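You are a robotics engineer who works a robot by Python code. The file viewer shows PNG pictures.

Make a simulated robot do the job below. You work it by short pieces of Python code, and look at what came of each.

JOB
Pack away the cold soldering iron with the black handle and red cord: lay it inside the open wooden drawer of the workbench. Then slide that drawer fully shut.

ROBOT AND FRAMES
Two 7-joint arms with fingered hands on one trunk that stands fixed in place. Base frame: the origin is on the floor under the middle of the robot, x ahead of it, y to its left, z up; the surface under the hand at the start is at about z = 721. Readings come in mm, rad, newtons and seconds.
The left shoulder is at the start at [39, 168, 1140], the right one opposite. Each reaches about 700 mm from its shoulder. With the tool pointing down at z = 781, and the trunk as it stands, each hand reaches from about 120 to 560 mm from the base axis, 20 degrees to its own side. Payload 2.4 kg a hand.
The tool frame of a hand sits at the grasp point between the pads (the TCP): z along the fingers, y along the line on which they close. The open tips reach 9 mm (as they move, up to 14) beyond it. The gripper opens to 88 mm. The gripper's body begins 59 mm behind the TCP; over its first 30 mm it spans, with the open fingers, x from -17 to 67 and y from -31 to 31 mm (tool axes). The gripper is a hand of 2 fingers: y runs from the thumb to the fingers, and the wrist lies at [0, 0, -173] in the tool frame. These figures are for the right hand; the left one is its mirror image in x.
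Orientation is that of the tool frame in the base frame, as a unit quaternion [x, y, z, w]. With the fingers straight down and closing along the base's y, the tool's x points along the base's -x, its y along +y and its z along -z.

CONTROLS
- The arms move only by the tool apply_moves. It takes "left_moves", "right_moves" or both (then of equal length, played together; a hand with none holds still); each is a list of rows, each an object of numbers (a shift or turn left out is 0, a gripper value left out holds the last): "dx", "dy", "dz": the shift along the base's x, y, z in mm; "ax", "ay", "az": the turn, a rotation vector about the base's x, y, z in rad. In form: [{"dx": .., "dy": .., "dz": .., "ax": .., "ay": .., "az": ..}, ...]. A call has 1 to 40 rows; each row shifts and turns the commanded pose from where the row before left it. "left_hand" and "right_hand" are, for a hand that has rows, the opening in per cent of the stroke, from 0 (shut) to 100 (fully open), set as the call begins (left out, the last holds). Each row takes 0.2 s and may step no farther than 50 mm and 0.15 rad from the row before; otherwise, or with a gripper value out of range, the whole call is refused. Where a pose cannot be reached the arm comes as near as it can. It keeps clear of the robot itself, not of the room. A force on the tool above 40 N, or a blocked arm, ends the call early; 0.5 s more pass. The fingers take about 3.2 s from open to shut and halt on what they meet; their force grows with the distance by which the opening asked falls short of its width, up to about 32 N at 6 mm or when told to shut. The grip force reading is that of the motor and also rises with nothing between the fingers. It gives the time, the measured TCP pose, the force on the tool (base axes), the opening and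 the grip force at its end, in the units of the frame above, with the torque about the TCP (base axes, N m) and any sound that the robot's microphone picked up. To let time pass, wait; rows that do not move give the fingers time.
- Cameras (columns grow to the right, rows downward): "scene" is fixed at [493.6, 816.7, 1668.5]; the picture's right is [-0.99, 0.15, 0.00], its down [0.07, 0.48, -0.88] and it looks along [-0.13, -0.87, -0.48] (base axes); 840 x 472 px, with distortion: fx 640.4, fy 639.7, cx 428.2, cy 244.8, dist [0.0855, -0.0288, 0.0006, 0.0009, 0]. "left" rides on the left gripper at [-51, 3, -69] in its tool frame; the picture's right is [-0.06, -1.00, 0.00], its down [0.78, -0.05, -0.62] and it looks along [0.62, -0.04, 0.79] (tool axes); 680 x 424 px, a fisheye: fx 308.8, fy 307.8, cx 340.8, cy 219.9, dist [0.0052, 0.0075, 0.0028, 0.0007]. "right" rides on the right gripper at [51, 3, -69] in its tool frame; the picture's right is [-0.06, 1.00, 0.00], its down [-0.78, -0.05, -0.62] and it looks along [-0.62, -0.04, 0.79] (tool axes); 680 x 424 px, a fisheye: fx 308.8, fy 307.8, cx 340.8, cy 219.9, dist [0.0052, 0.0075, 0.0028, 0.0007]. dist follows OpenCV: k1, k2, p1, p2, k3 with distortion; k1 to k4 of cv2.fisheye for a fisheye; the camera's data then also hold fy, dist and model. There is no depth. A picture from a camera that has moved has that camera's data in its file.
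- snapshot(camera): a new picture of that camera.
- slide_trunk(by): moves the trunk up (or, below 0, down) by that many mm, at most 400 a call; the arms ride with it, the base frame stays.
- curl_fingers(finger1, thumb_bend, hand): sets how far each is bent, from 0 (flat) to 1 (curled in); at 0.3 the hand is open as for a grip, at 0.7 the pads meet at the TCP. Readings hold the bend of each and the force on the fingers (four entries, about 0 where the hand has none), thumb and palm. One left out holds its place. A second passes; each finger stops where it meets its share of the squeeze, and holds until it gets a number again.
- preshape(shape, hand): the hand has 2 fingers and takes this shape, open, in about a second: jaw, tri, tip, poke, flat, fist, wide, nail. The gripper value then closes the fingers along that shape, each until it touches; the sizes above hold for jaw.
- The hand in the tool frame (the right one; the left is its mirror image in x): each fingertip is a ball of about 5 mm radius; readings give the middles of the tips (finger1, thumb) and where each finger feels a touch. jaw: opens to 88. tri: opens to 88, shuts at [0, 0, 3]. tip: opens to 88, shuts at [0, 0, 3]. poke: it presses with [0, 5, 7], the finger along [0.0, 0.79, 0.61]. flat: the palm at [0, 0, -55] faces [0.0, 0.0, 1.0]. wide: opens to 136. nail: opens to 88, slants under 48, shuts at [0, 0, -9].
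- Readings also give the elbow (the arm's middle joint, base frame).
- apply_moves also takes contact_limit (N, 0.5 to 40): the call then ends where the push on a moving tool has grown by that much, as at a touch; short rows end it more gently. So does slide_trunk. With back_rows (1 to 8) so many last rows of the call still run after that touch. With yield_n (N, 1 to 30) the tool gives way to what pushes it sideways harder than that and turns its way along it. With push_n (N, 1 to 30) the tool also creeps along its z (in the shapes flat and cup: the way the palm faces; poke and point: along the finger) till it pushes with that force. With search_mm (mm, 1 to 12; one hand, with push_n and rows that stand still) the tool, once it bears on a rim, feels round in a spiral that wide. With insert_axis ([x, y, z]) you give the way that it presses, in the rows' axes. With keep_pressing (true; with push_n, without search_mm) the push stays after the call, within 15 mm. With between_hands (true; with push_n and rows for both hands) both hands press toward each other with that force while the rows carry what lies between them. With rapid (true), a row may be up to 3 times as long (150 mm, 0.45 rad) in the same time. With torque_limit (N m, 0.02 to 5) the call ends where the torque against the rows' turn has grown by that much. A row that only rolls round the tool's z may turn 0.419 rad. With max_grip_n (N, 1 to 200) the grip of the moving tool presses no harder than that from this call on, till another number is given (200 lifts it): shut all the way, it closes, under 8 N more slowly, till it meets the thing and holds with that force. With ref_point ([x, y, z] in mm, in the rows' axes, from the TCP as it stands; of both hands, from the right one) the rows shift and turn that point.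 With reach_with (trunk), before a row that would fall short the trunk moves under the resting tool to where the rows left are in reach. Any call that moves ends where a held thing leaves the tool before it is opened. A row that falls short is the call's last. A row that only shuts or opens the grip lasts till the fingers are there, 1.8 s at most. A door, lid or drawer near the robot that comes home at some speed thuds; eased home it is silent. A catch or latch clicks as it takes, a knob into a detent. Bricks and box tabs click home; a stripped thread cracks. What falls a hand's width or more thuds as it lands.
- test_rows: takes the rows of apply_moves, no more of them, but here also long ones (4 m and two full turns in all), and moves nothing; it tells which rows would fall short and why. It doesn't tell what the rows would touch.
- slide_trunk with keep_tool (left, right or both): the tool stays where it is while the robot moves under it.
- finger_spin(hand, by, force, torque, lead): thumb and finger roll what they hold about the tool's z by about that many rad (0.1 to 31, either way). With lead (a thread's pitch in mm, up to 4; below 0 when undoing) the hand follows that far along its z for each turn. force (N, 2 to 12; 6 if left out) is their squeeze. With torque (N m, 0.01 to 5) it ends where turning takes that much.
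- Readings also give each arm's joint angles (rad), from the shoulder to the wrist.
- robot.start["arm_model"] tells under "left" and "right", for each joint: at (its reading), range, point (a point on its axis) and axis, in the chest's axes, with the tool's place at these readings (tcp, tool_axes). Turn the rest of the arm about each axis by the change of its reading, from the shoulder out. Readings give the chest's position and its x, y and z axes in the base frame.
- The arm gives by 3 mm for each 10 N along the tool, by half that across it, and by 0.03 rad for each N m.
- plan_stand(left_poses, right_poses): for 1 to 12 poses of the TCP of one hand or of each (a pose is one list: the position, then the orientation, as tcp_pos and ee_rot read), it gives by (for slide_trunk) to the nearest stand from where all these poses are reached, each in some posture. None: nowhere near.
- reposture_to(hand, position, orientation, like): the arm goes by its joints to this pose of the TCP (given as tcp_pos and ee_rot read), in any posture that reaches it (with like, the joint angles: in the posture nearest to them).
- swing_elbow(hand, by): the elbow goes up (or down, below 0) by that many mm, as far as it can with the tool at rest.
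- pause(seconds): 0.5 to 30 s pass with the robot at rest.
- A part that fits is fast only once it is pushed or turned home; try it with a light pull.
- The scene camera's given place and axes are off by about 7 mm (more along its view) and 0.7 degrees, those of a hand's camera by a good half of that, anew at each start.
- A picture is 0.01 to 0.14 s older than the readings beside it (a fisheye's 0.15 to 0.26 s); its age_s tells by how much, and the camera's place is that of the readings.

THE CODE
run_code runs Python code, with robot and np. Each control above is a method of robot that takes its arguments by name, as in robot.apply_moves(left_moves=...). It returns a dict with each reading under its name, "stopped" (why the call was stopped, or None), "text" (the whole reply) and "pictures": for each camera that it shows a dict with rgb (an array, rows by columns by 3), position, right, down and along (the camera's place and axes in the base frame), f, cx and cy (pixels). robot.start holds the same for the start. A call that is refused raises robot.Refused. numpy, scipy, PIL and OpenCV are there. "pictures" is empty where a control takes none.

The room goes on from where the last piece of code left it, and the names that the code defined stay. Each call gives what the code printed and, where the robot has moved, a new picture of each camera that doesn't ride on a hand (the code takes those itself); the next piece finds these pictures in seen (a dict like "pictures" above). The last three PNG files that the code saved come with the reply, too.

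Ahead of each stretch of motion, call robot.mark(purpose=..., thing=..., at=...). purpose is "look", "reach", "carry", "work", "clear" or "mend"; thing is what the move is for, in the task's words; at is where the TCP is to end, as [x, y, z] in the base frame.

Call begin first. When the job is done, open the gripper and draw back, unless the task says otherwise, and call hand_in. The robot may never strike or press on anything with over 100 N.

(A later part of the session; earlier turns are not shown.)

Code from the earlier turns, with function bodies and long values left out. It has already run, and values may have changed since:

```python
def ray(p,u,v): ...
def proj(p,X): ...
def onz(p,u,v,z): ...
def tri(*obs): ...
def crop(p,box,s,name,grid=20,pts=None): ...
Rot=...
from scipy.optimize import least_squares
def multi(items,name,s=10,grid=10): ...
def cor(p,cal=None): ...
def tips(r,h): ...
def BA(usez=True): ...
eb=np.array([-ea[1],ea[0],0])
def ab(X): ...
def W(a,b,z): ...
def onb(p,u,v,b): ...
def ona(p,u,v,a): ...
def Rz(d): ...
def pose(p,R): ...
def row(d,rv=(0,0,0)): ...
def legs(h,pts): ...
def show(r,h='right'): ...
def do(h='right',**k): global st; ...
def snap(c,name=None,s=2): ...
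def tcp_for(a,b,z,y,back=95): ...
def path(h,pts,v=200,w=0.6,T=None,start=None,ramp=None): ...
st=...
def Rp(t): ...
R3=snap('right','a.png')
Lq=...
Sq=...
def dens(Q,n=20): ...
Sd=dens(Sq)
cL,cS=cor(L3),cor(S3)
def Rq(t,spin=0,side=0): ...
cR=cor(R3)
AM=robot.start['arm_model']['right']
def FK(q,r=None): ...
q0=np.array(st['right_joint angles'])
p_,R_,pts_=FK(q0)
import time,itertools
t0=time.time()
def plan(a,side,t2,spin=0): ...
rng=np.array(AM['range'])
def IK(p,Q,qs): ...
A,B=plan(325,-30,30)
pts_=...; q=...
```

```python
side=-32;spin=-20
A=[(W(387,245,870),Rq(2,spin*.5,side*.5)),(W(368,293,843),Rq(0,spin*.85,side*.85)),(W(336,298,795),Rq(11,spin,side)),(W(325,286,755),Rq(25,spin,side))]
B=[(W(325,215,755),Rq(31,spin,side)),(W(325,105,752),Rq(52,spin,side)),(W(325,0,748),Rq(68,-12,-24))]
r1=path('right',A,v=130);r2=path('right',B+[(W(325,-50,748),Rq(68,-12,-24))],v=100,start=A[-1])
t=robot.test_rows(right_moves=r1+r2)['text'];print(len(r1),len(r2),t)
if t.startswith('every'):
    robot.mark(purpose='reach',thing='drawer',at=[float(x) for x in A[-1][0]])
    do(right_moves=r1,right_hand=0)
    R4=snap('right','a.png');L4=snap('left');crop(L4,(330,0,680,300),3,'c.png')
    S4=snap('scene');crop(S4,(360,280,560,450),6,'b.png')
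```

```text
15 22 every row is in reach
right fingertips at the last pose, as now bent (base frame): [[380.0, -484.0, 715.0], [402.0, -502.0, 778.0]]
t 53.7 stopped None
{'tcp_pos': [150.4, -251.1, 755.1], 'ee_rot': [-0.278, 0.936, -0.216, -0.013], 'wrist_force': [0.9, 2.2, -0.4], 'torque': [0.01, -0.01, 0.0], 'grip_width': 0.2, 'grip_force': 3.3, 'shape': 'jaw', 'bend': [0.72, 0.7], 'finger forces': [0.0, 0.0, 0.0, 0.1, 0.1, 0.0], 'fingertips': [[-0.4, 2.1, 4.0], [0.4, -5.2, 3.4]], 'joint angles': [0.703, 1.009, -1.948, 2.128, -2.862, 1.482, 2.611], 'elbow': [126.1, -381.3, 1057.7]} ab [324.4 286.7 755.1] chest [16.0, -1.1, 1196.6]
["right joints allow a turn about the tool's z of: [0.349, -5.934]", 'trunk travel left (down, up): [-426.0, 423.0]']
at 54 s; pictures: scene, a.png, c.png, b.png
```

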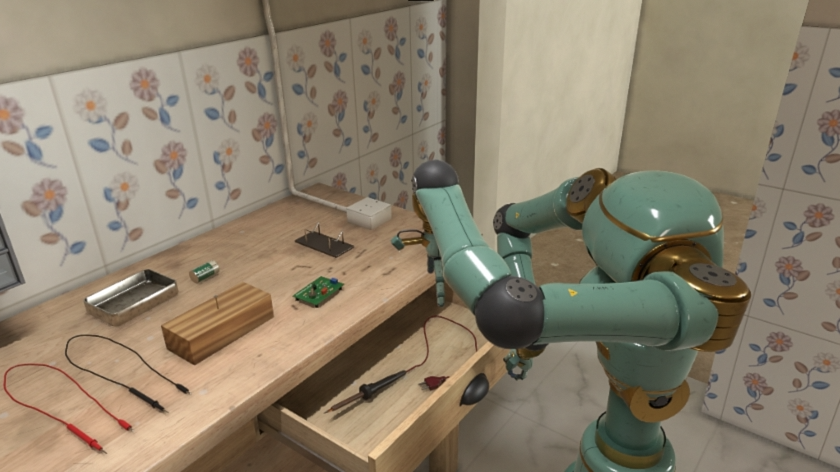

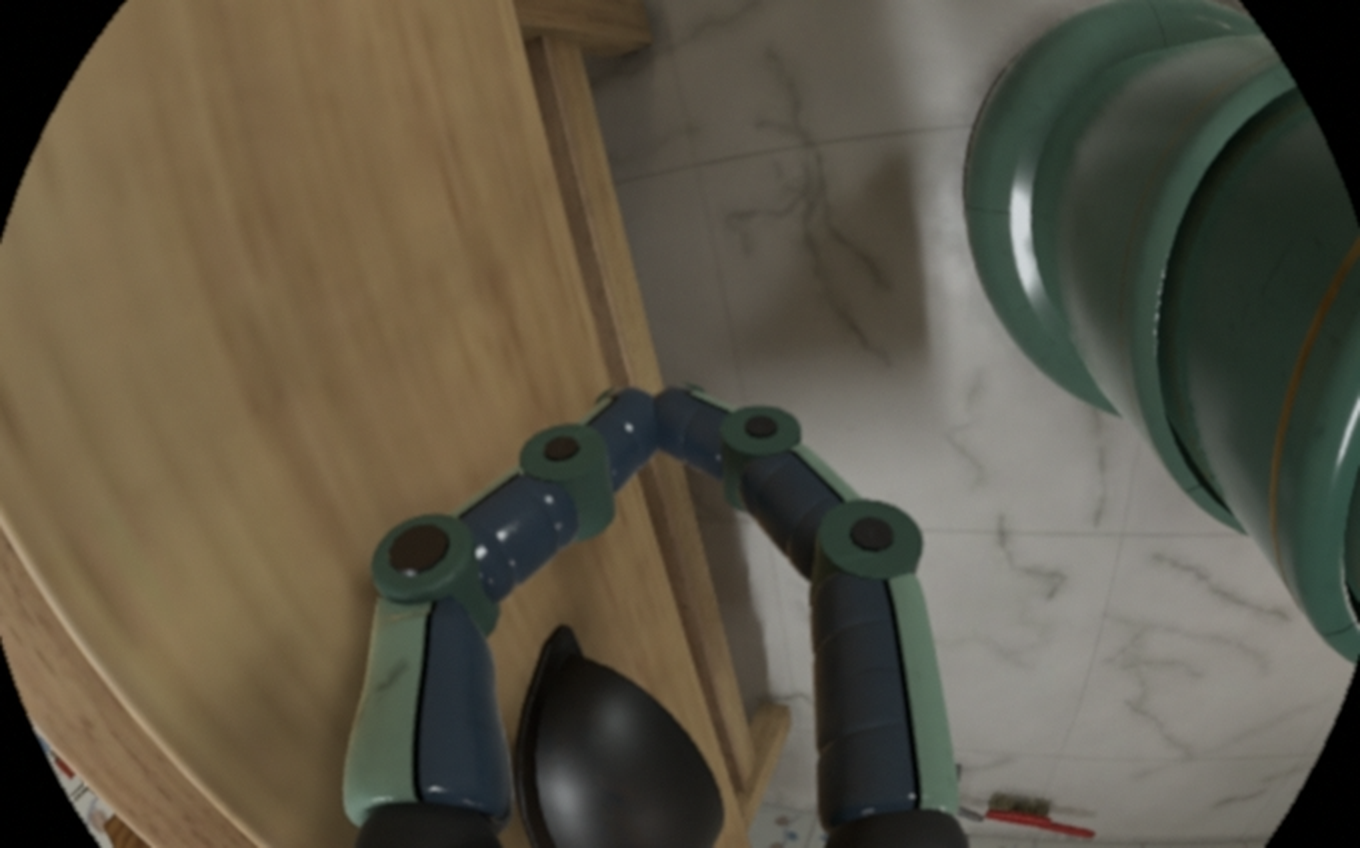

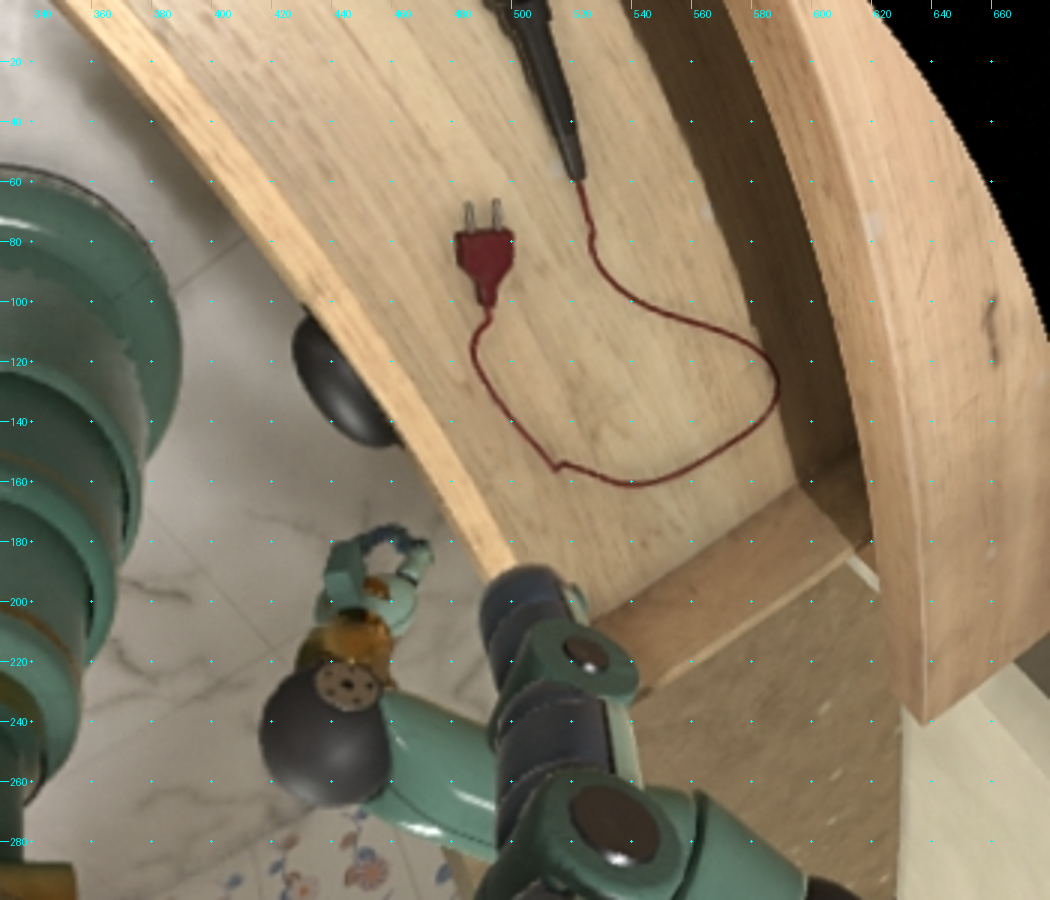

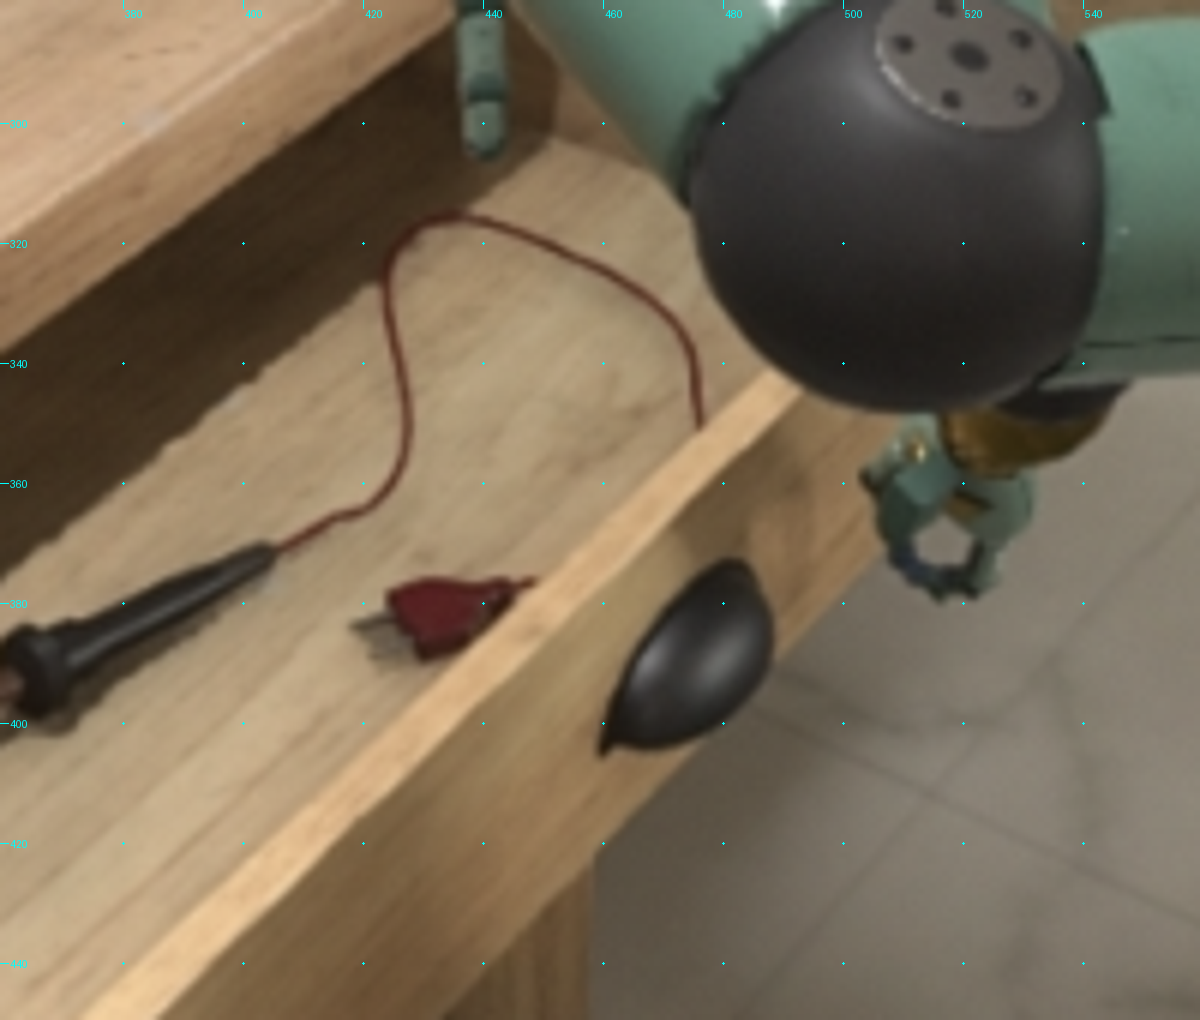

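```python
B=[(W(320,268,755),Rq(26,spin,side)),(W(320,215,755),Rq(31,spin,side)),(W(320,105,752),Rq(51,spin,side)),(W(320,-8,748),Rq(68,-12,-25))]
r2=path('right',B,v=75,ramp=1.6)
t=robot.test_rows(right_moves=r2)['text'];print(len(r2),t)
if t.startswith('every'):
    robot.mark(purpose='work',thing='drawer',at=[float(x) for x in W(320,-42,748)])
    do(right_moves=r2)
    print('F along b',np.array(st['right_wrist_force'])@eb)
    R5=snap('right','a.png');L5=snap('left');crop(L5,(330,0,680,300),3,'c.png')
    S5=snap('scene');crop(S5,(220,260,520,472),4,'b.png')
```

```text
28 every row is in reach
right fingertips at the last pose, as now bent (base frame): [[357.0, -466.0, 744.0], [359.0, -467.0, 752.0]]
t 59.8 stopped None
{'tcp_pos': [354.1, -461.5, 746.9], 'ee_rot': [-0.229, 0.798, -0.557, 0.037], 'wrist_force': [-4.7, 2.3, 0.0], 'torque': [-0.01, 0.02, -0.01], 'grip_width': 2.2, 'grip_force': 5.2, 'shape': 'jaw', 'bend': [0.71, 0.75], 'finger forces': [0.0, 0.0, 0.0, 0.0, 0.1, 0.0], 'fingertips': [[-0.3, 3.7, 2.2], [0.2, 1.5, -1.7]], 'joint angles': [0.906, 0.7, -2.133, 0.951, -2.869, 1.234, 2.478], 'elbow': [193.3, -321.4, 1041.4]} ab [320.   -6.1 746.9] chest [16.9, -0.8, 1198.1]
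["right joints allow a turn about the tool's z of: [0.524, -5.585]", 'trunk travel left (down, up): [-426.0, 423.0]']
F along b 4.947898866822034
at 60 s; pictures: scene, a.png, c.png, b.png
```

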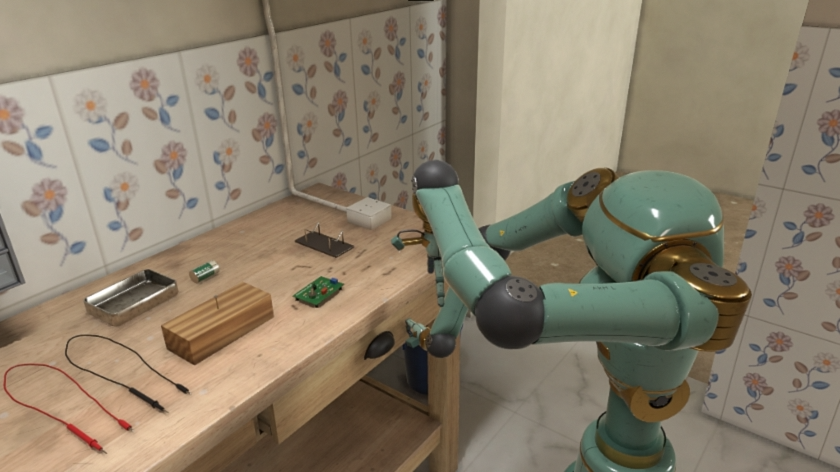

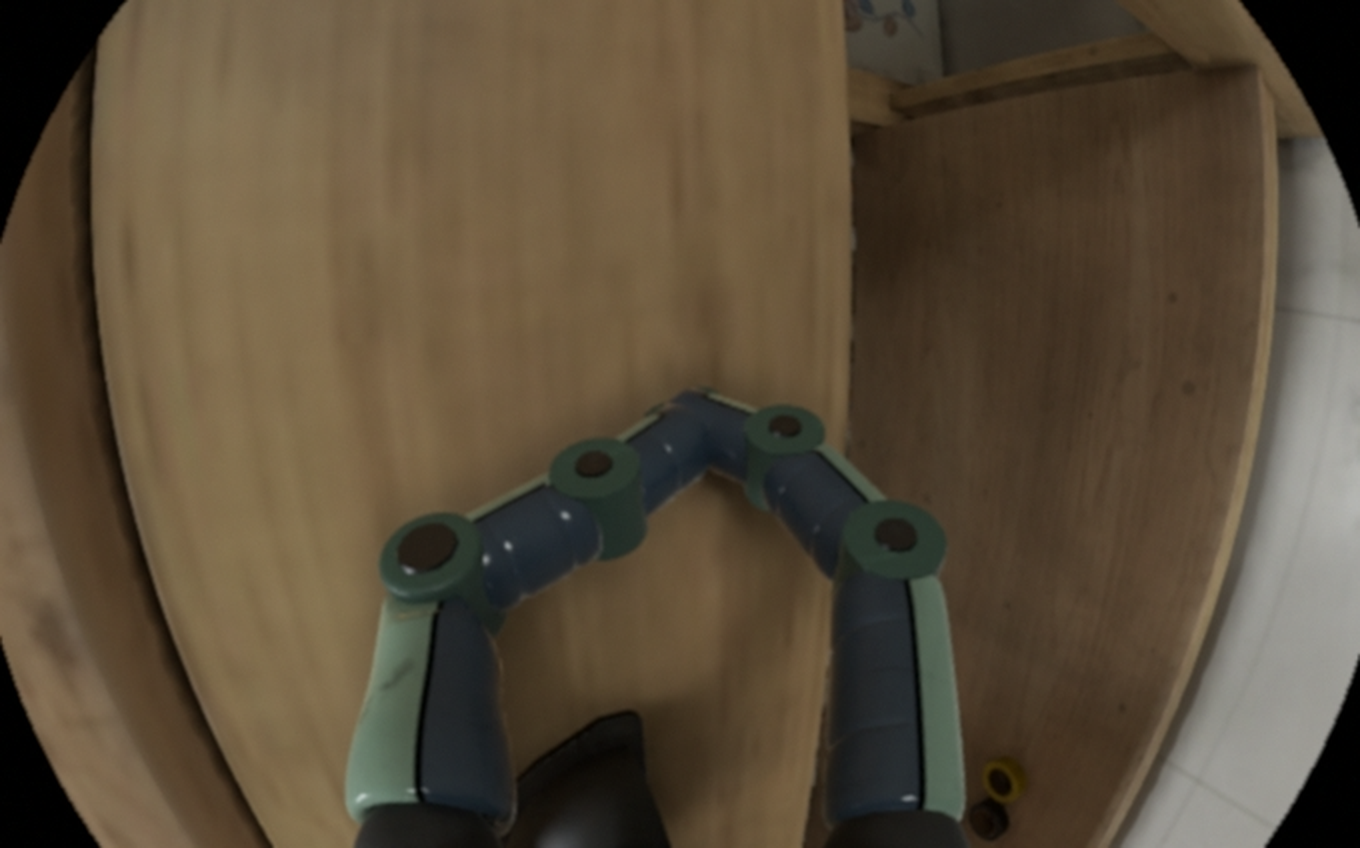

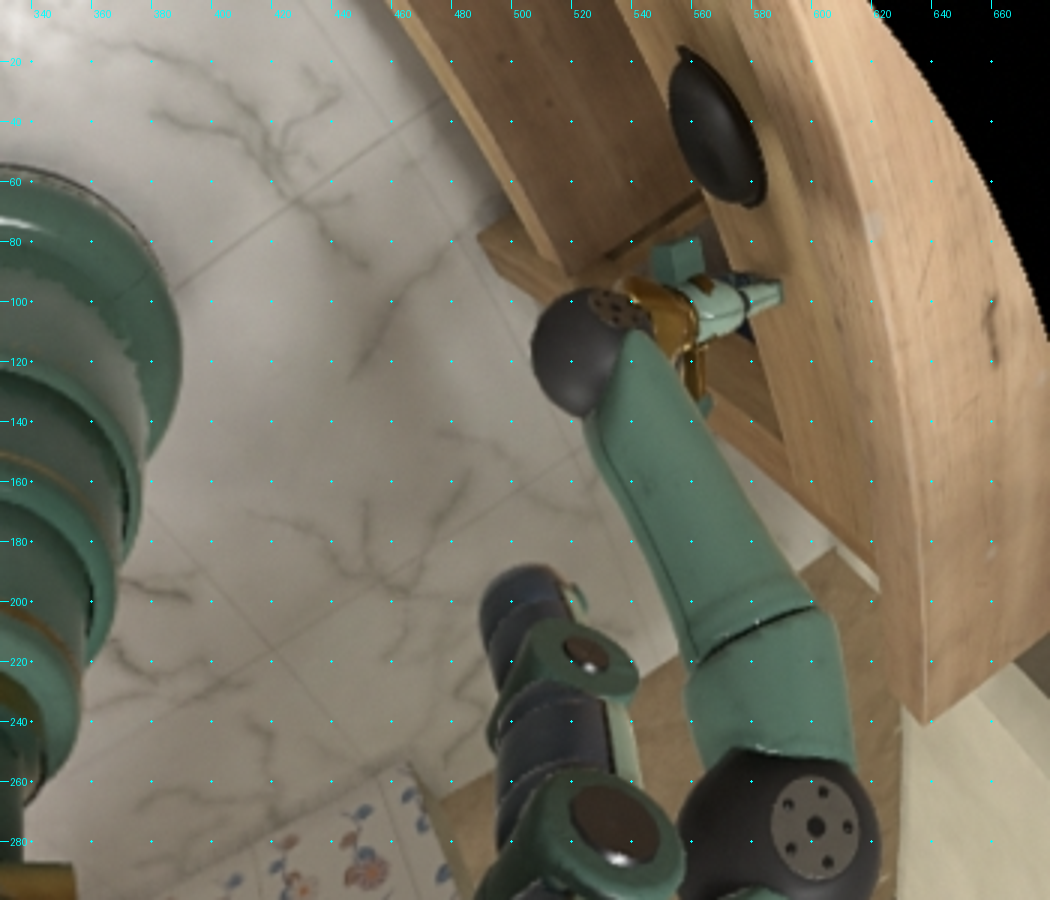

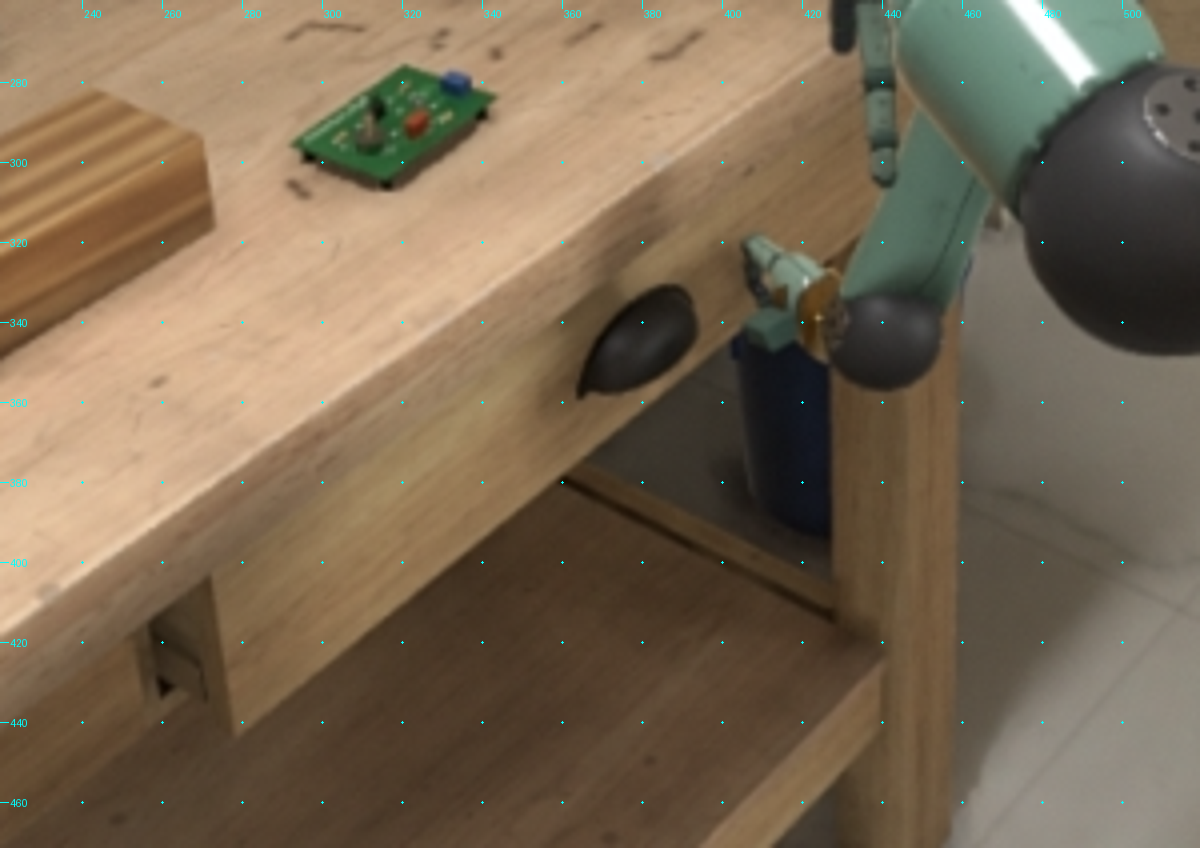

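```python
c5=cor(S5);print(ab(ona(c5,278.5,443.3,734.6)),ab(onz(c5,256,441,710)),ab(onz(c5,220,470,710)))
Qn=Rot.from_quat(st['right_ee_rot'])
r3=[row(-eb*d) for d in [2,4]+[5]*5+[4,3]+[2]*9]
t=robot.test_rows(right_moves=r3)['text'];print(len(r3),t)
if t.startswith('every'):
    robot.mark(purpose='work',thing='drawer',at=[float(x) for x in W(320,-48,747)])
    do(right_moves=r3,contact_limit=9)
    print('F along b',np.array(st['right_wrist_force'])@eb)
    R6=snap('right','a.png');L6=snap('left');crop(L6,(330,0,680,300),3,'c.png')
    S6=snap('scene');crop(S6,(200,280,460,472),5,'b.png')
```

```text
[734.6 -12.8 710.3] [756.1 -54.7 710. ] [843.9 -52.8 710. ]
18 every row is in reach
right fingertips at the last pose, as now bent (base frame): [[395.0, -504.0, 743.0], [396.0, -502.0, 750.0]]
t 62.9 stopped stopped in row 12 (right hand): the force on the tool changed by as much as was asked; the commanded pose now lies on the row's line, as far along as the tool got
{'tcp_pos': [381.7, -489.5, 746.3], 'ee_rot': [-0.23, 0.797, -0.557, 0.038], 'wrist_force': [-1.2, 0.6, -0.5], 'torque': [0.0, 0.01, 0.0], 'grip_width': 5.5, 'grip_force': 32.3, 'shape': 'jaw', 'bend': [0.75, 0.66], 'finger forces': [0.0, 0.0, 0.0, 0.0, 0.0, 0.0], 'fingertips': [[-0.3, -0.3, 1.0], [-0.1, -2.2, -2.9]], 'joint angles': [0.864, 0.606, -2.101, 0.634, -2.824, 1.028, 2.391], 'elbow': [193.2, -299.6, 1025.0]} ab [319.7 -45.4 746.3] chest [17.7, -0.8, 1198.0]
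["right joints allow a turn about the tool's z of: [0.524, -5.411]", 'trunk travel left (down, up): [-426.0, 423.0]', 'heard: click', "stopped in row 12 (right hand): the force on the tool changed by as much as was asked; the commanded pose now lies on the row's line, as far along as the tool got"]
F along b 1.2723300348553808
at 63 s; pictures: scene, a.png, c.png, b.png
```

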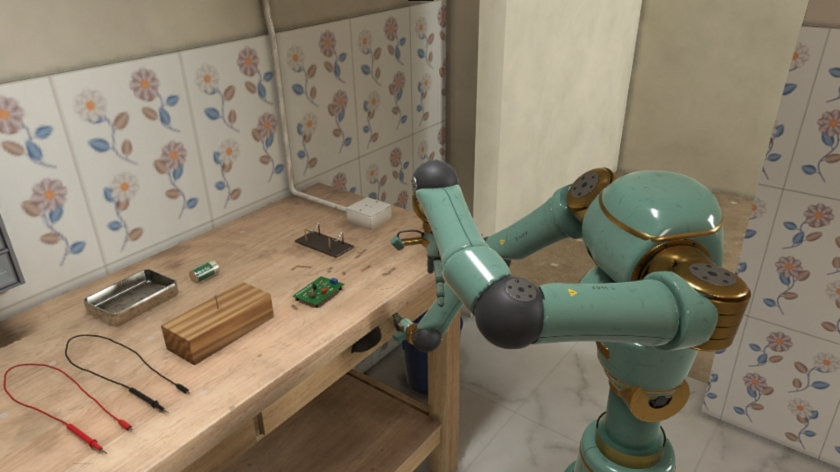

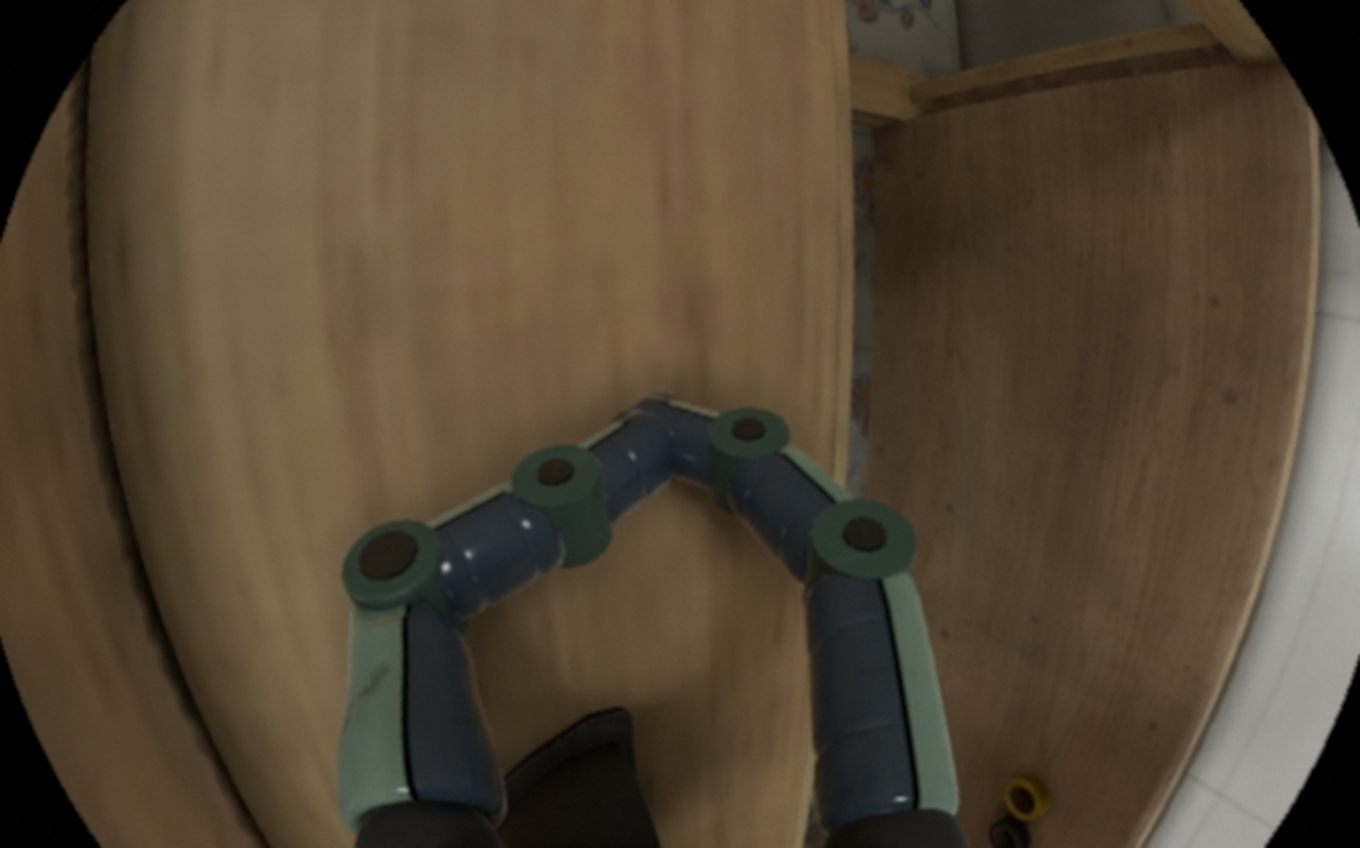

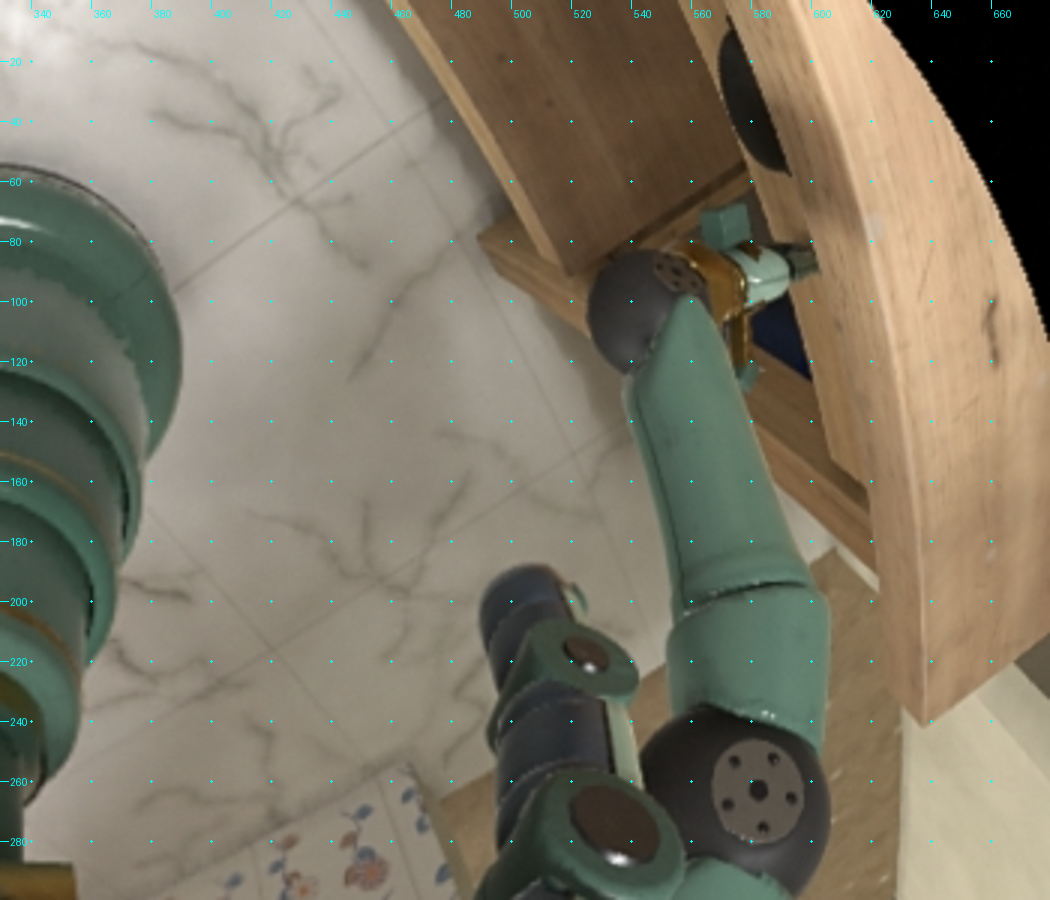

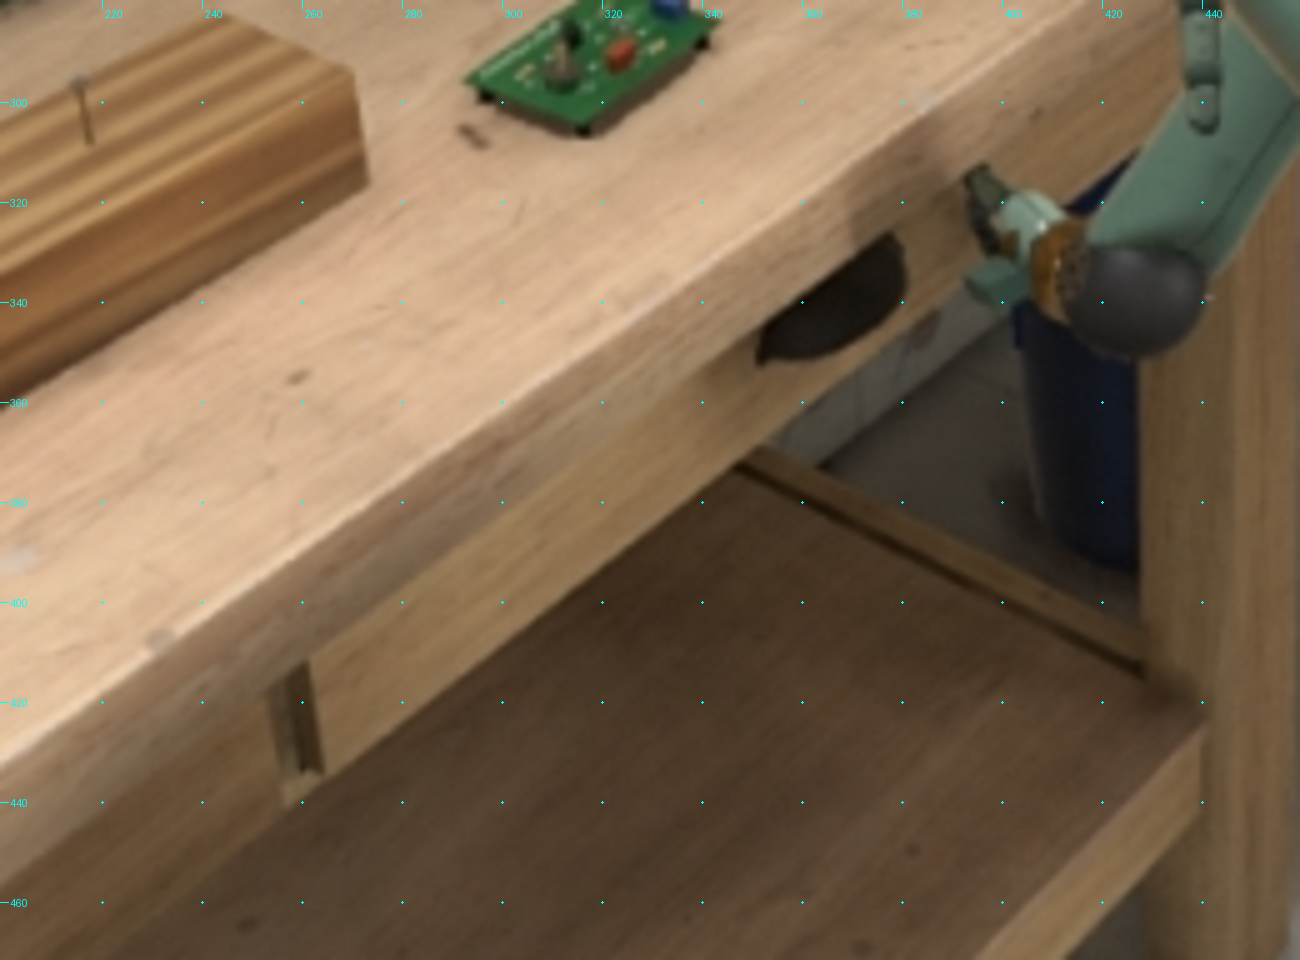

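```python
ims=[snap('scene')['rgb'].astype(float) for _ in range(4)]
S7=dict(S6);S7['rgb']=np.clip(np.mean(ims,0)*1.7,0,255).astype('uint8')
crop(S7,(215,395,305,472),14,'a.png',grid=10)
c6=cor(S6)
print('own corner',ab(ona(c6,264,434,734.6)),'pull',ab(ona(c6,351,352,477.7)),'was',ab(ona(c6,460,405,477.7)))
print('neighbour',ab(onz(c6,256,438.5,710.3)))
print('rail',[ab(onb(c6,u,v,-53)) for u,v in [(345,372),(300,408),(260,440),(230,464)]])
```

```text
own corner [734.6 -55.7 710.7] pull [477.7 -48.8 758.2] was [477.7 251.2 759.3]
neighbour [751.8 -59.7 710.3]
rail [array([497.6, -53. , 711.5]), array([638.5, -53. , 708.8]), array([747.8, -53. , 706.8]), array([821.4, -53. , 705.6])]
at 63 s; pictures: a.png
```

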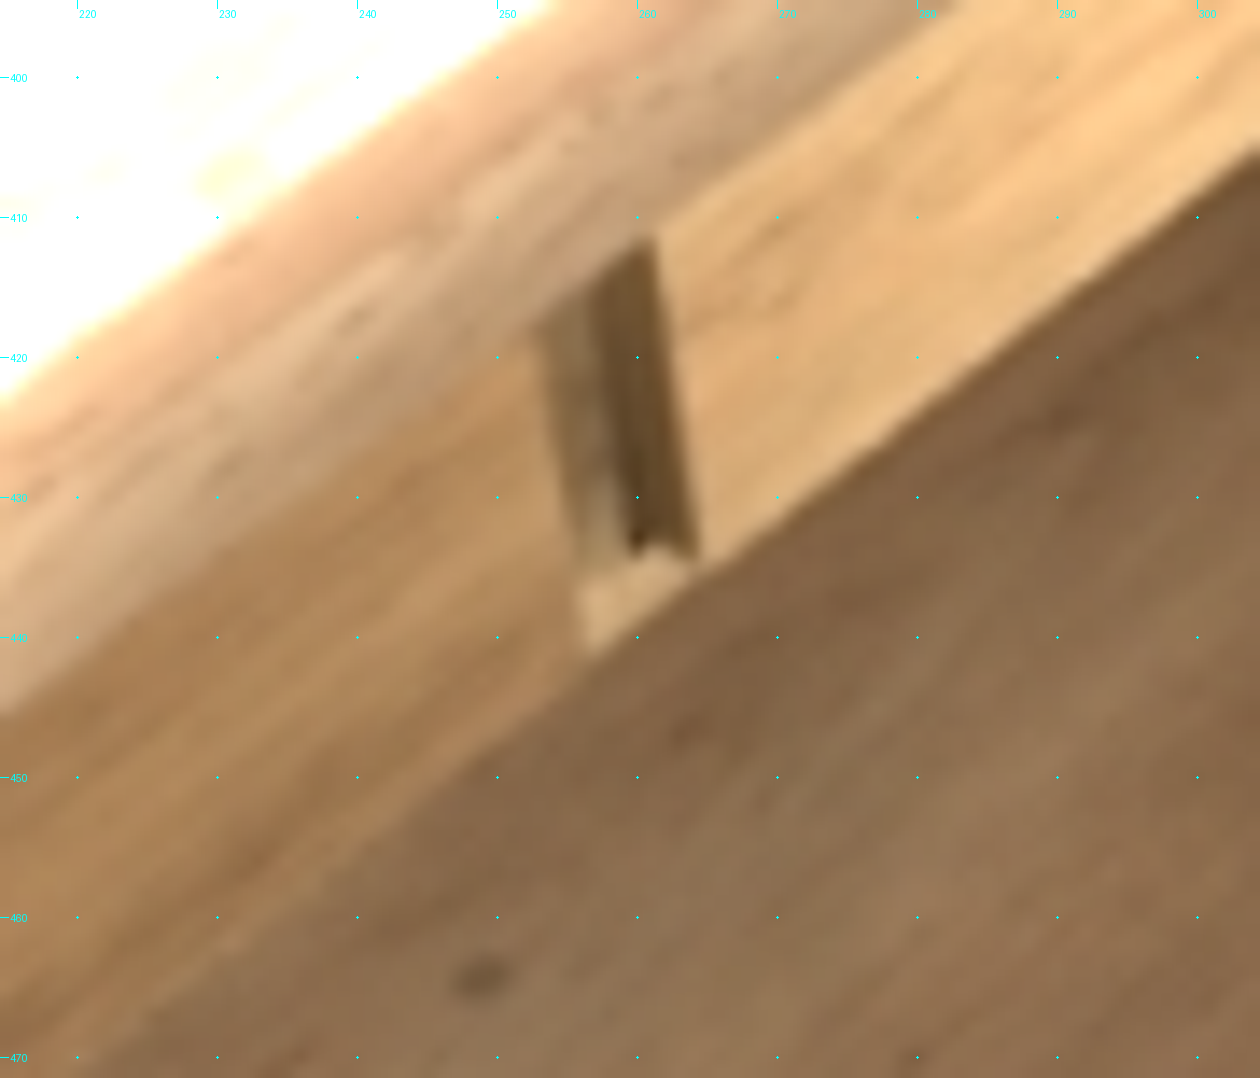

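```python
Qn=Rot.from_quat(st['right_ee_rot'])
Pa=(W(322,-10,748),Qn);Pb=(W(335,140,800),Rq(42,-15,-30))
ra=path('right',[Pa],v=110);rb=path('right',[Pb],v=160,start=Pa)
t=robot.test_rows(right_moves=ra+rb)['text'];print(t)
if t.startswith('every'):
    robot.mark(purpose='clear',thing='drawer',at=[float(x) for x in Pb[0]])
    do(right_moves=ra)
    do(right_moves=rb,right_hand=100)
    R8=snap('right','a.png');L8=snap('left','c.png')
    S8=snap('scene');crop(S8,(200,240,500,472),4,'b.png')
```

```text
every row is in reach
right fingertips at the last pose, as now bent (base frame): [[263.0, -348.0, 801.0], [263.0, -347.0, 805.0]]
t 64.2 stopped None
{'tcp_pos': [360.4, -462.1, 748.3], 'ee_rot': [-0.23, 0.797, -0.557, 0.038], 'wrist_force': [-0.4, 0.6, 0.0], 'torque': [-0.01, -0.05, -0.02], 'grip_width': 8.0, 'grip_force': 17.0, 'shape': 'jaw', 'bend': [0.76, 0.63], 'finger forces': [0.0, 0.0, 0.0, 0.0, 0.0, 0.1], 'fingertips': [[-0.1, -3.0, 0.2], [-0.2, -5.2, -4.4]], 'joint angles': [0.908, 0.7, -2.119, 0.946, -2.875, 1.234, 2.466], 'elbow': [191.3, -321.7, 1040.6]} ab [324.  -11.  748.3] chest [17.9, -0.9, 1198.0]
["right joints allow a turn about the tool's z of: [0.524, -5.585]", 'trunk travel left (down, up): [-426.0, 423.0]']
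t 67.2 stopped None
{'tcp_pos': [262.0, -345.2, 799.9], 'ee_rot': [-0.237, 0.901, -0.362, -0.001], 'wrist_force': [-0.6, -0.4, -0.1], 'torque': [-0.02, 0.01, 0.01], 'grip_width': 87.9, 'grip_force': 0.2, 'shape': 'jaw', 'bend': [0.31, 0.3], 'finger forces': [0.0, 0.0, 0.0, 0.0, 0.0, 0.1], 'fingertips': [[0.5, 45.7, 6.0], [-0.4, -49.8, 3.5]], 'joint angles': [1.093, 1.068, -2.079, 1.957, -2.719, 1.518, 2.471], 'elbow': [155.3, -392.7, 1110.5]} ab [336.9 141.3 799.9] chest [17.5, -1.0, 1198.1]
["right joints allow a turn about the tool's z of: [0.698, -5.585]", 'trunk travel left (down, up): [-426.0, 423.0]']
at 67 s; pictures: scene, a.png, c.png, b.png
```

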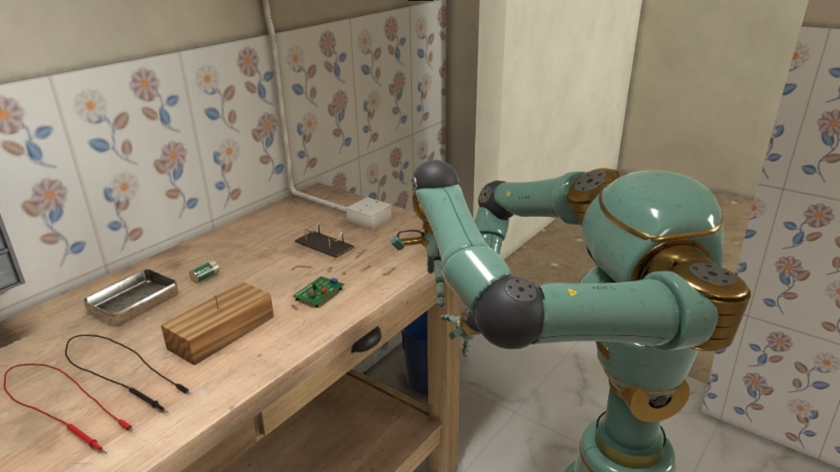

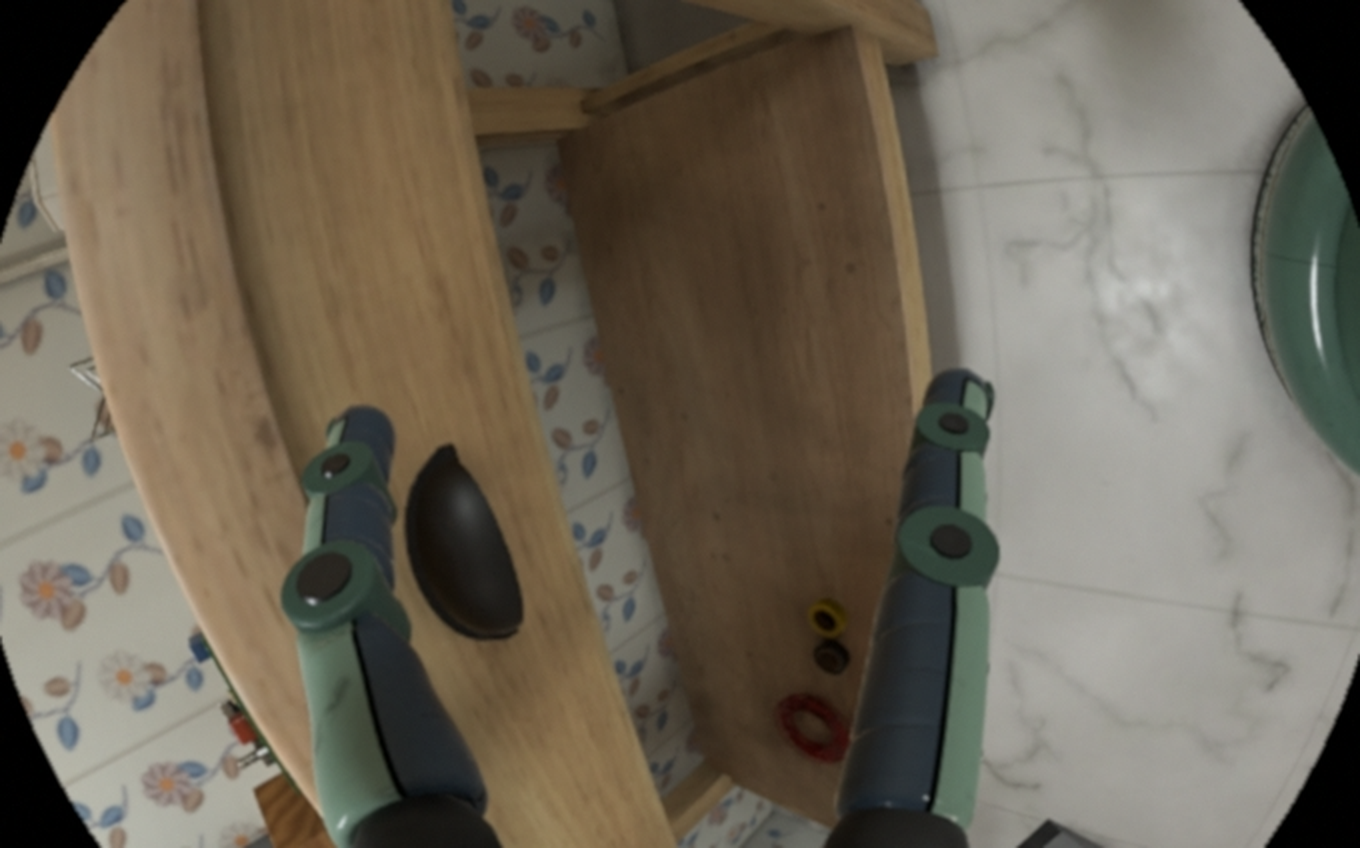

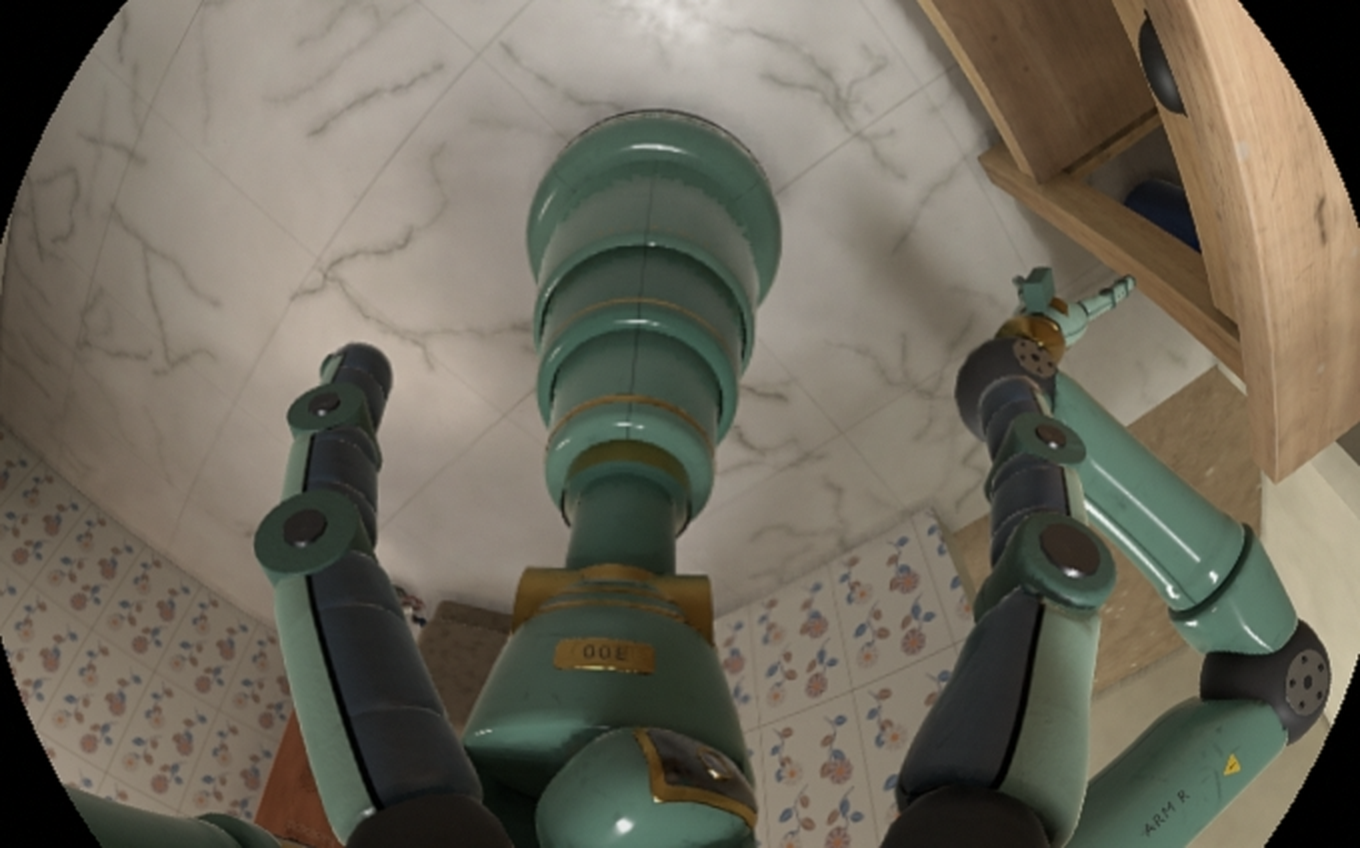

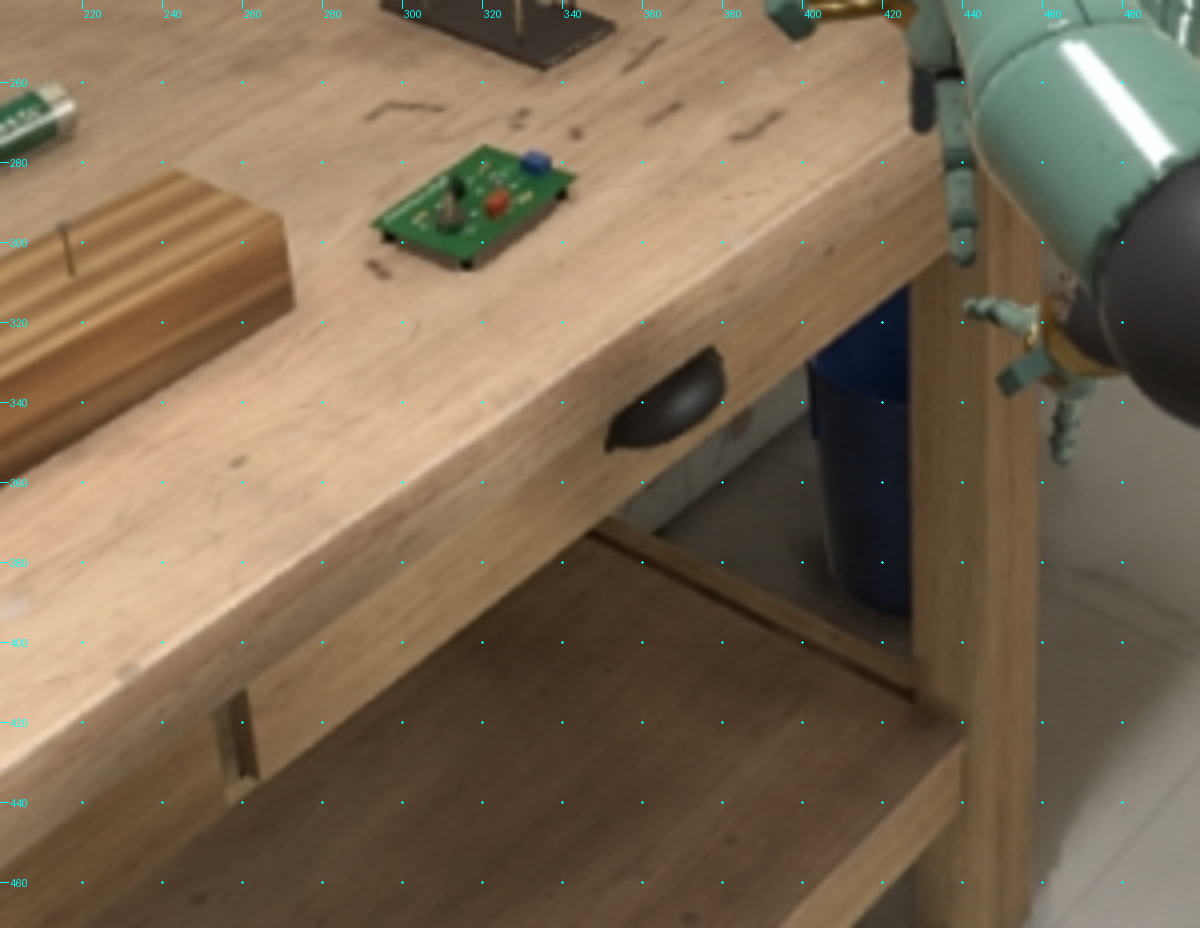

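Request:
hand_in()

```text
Handed in.
```

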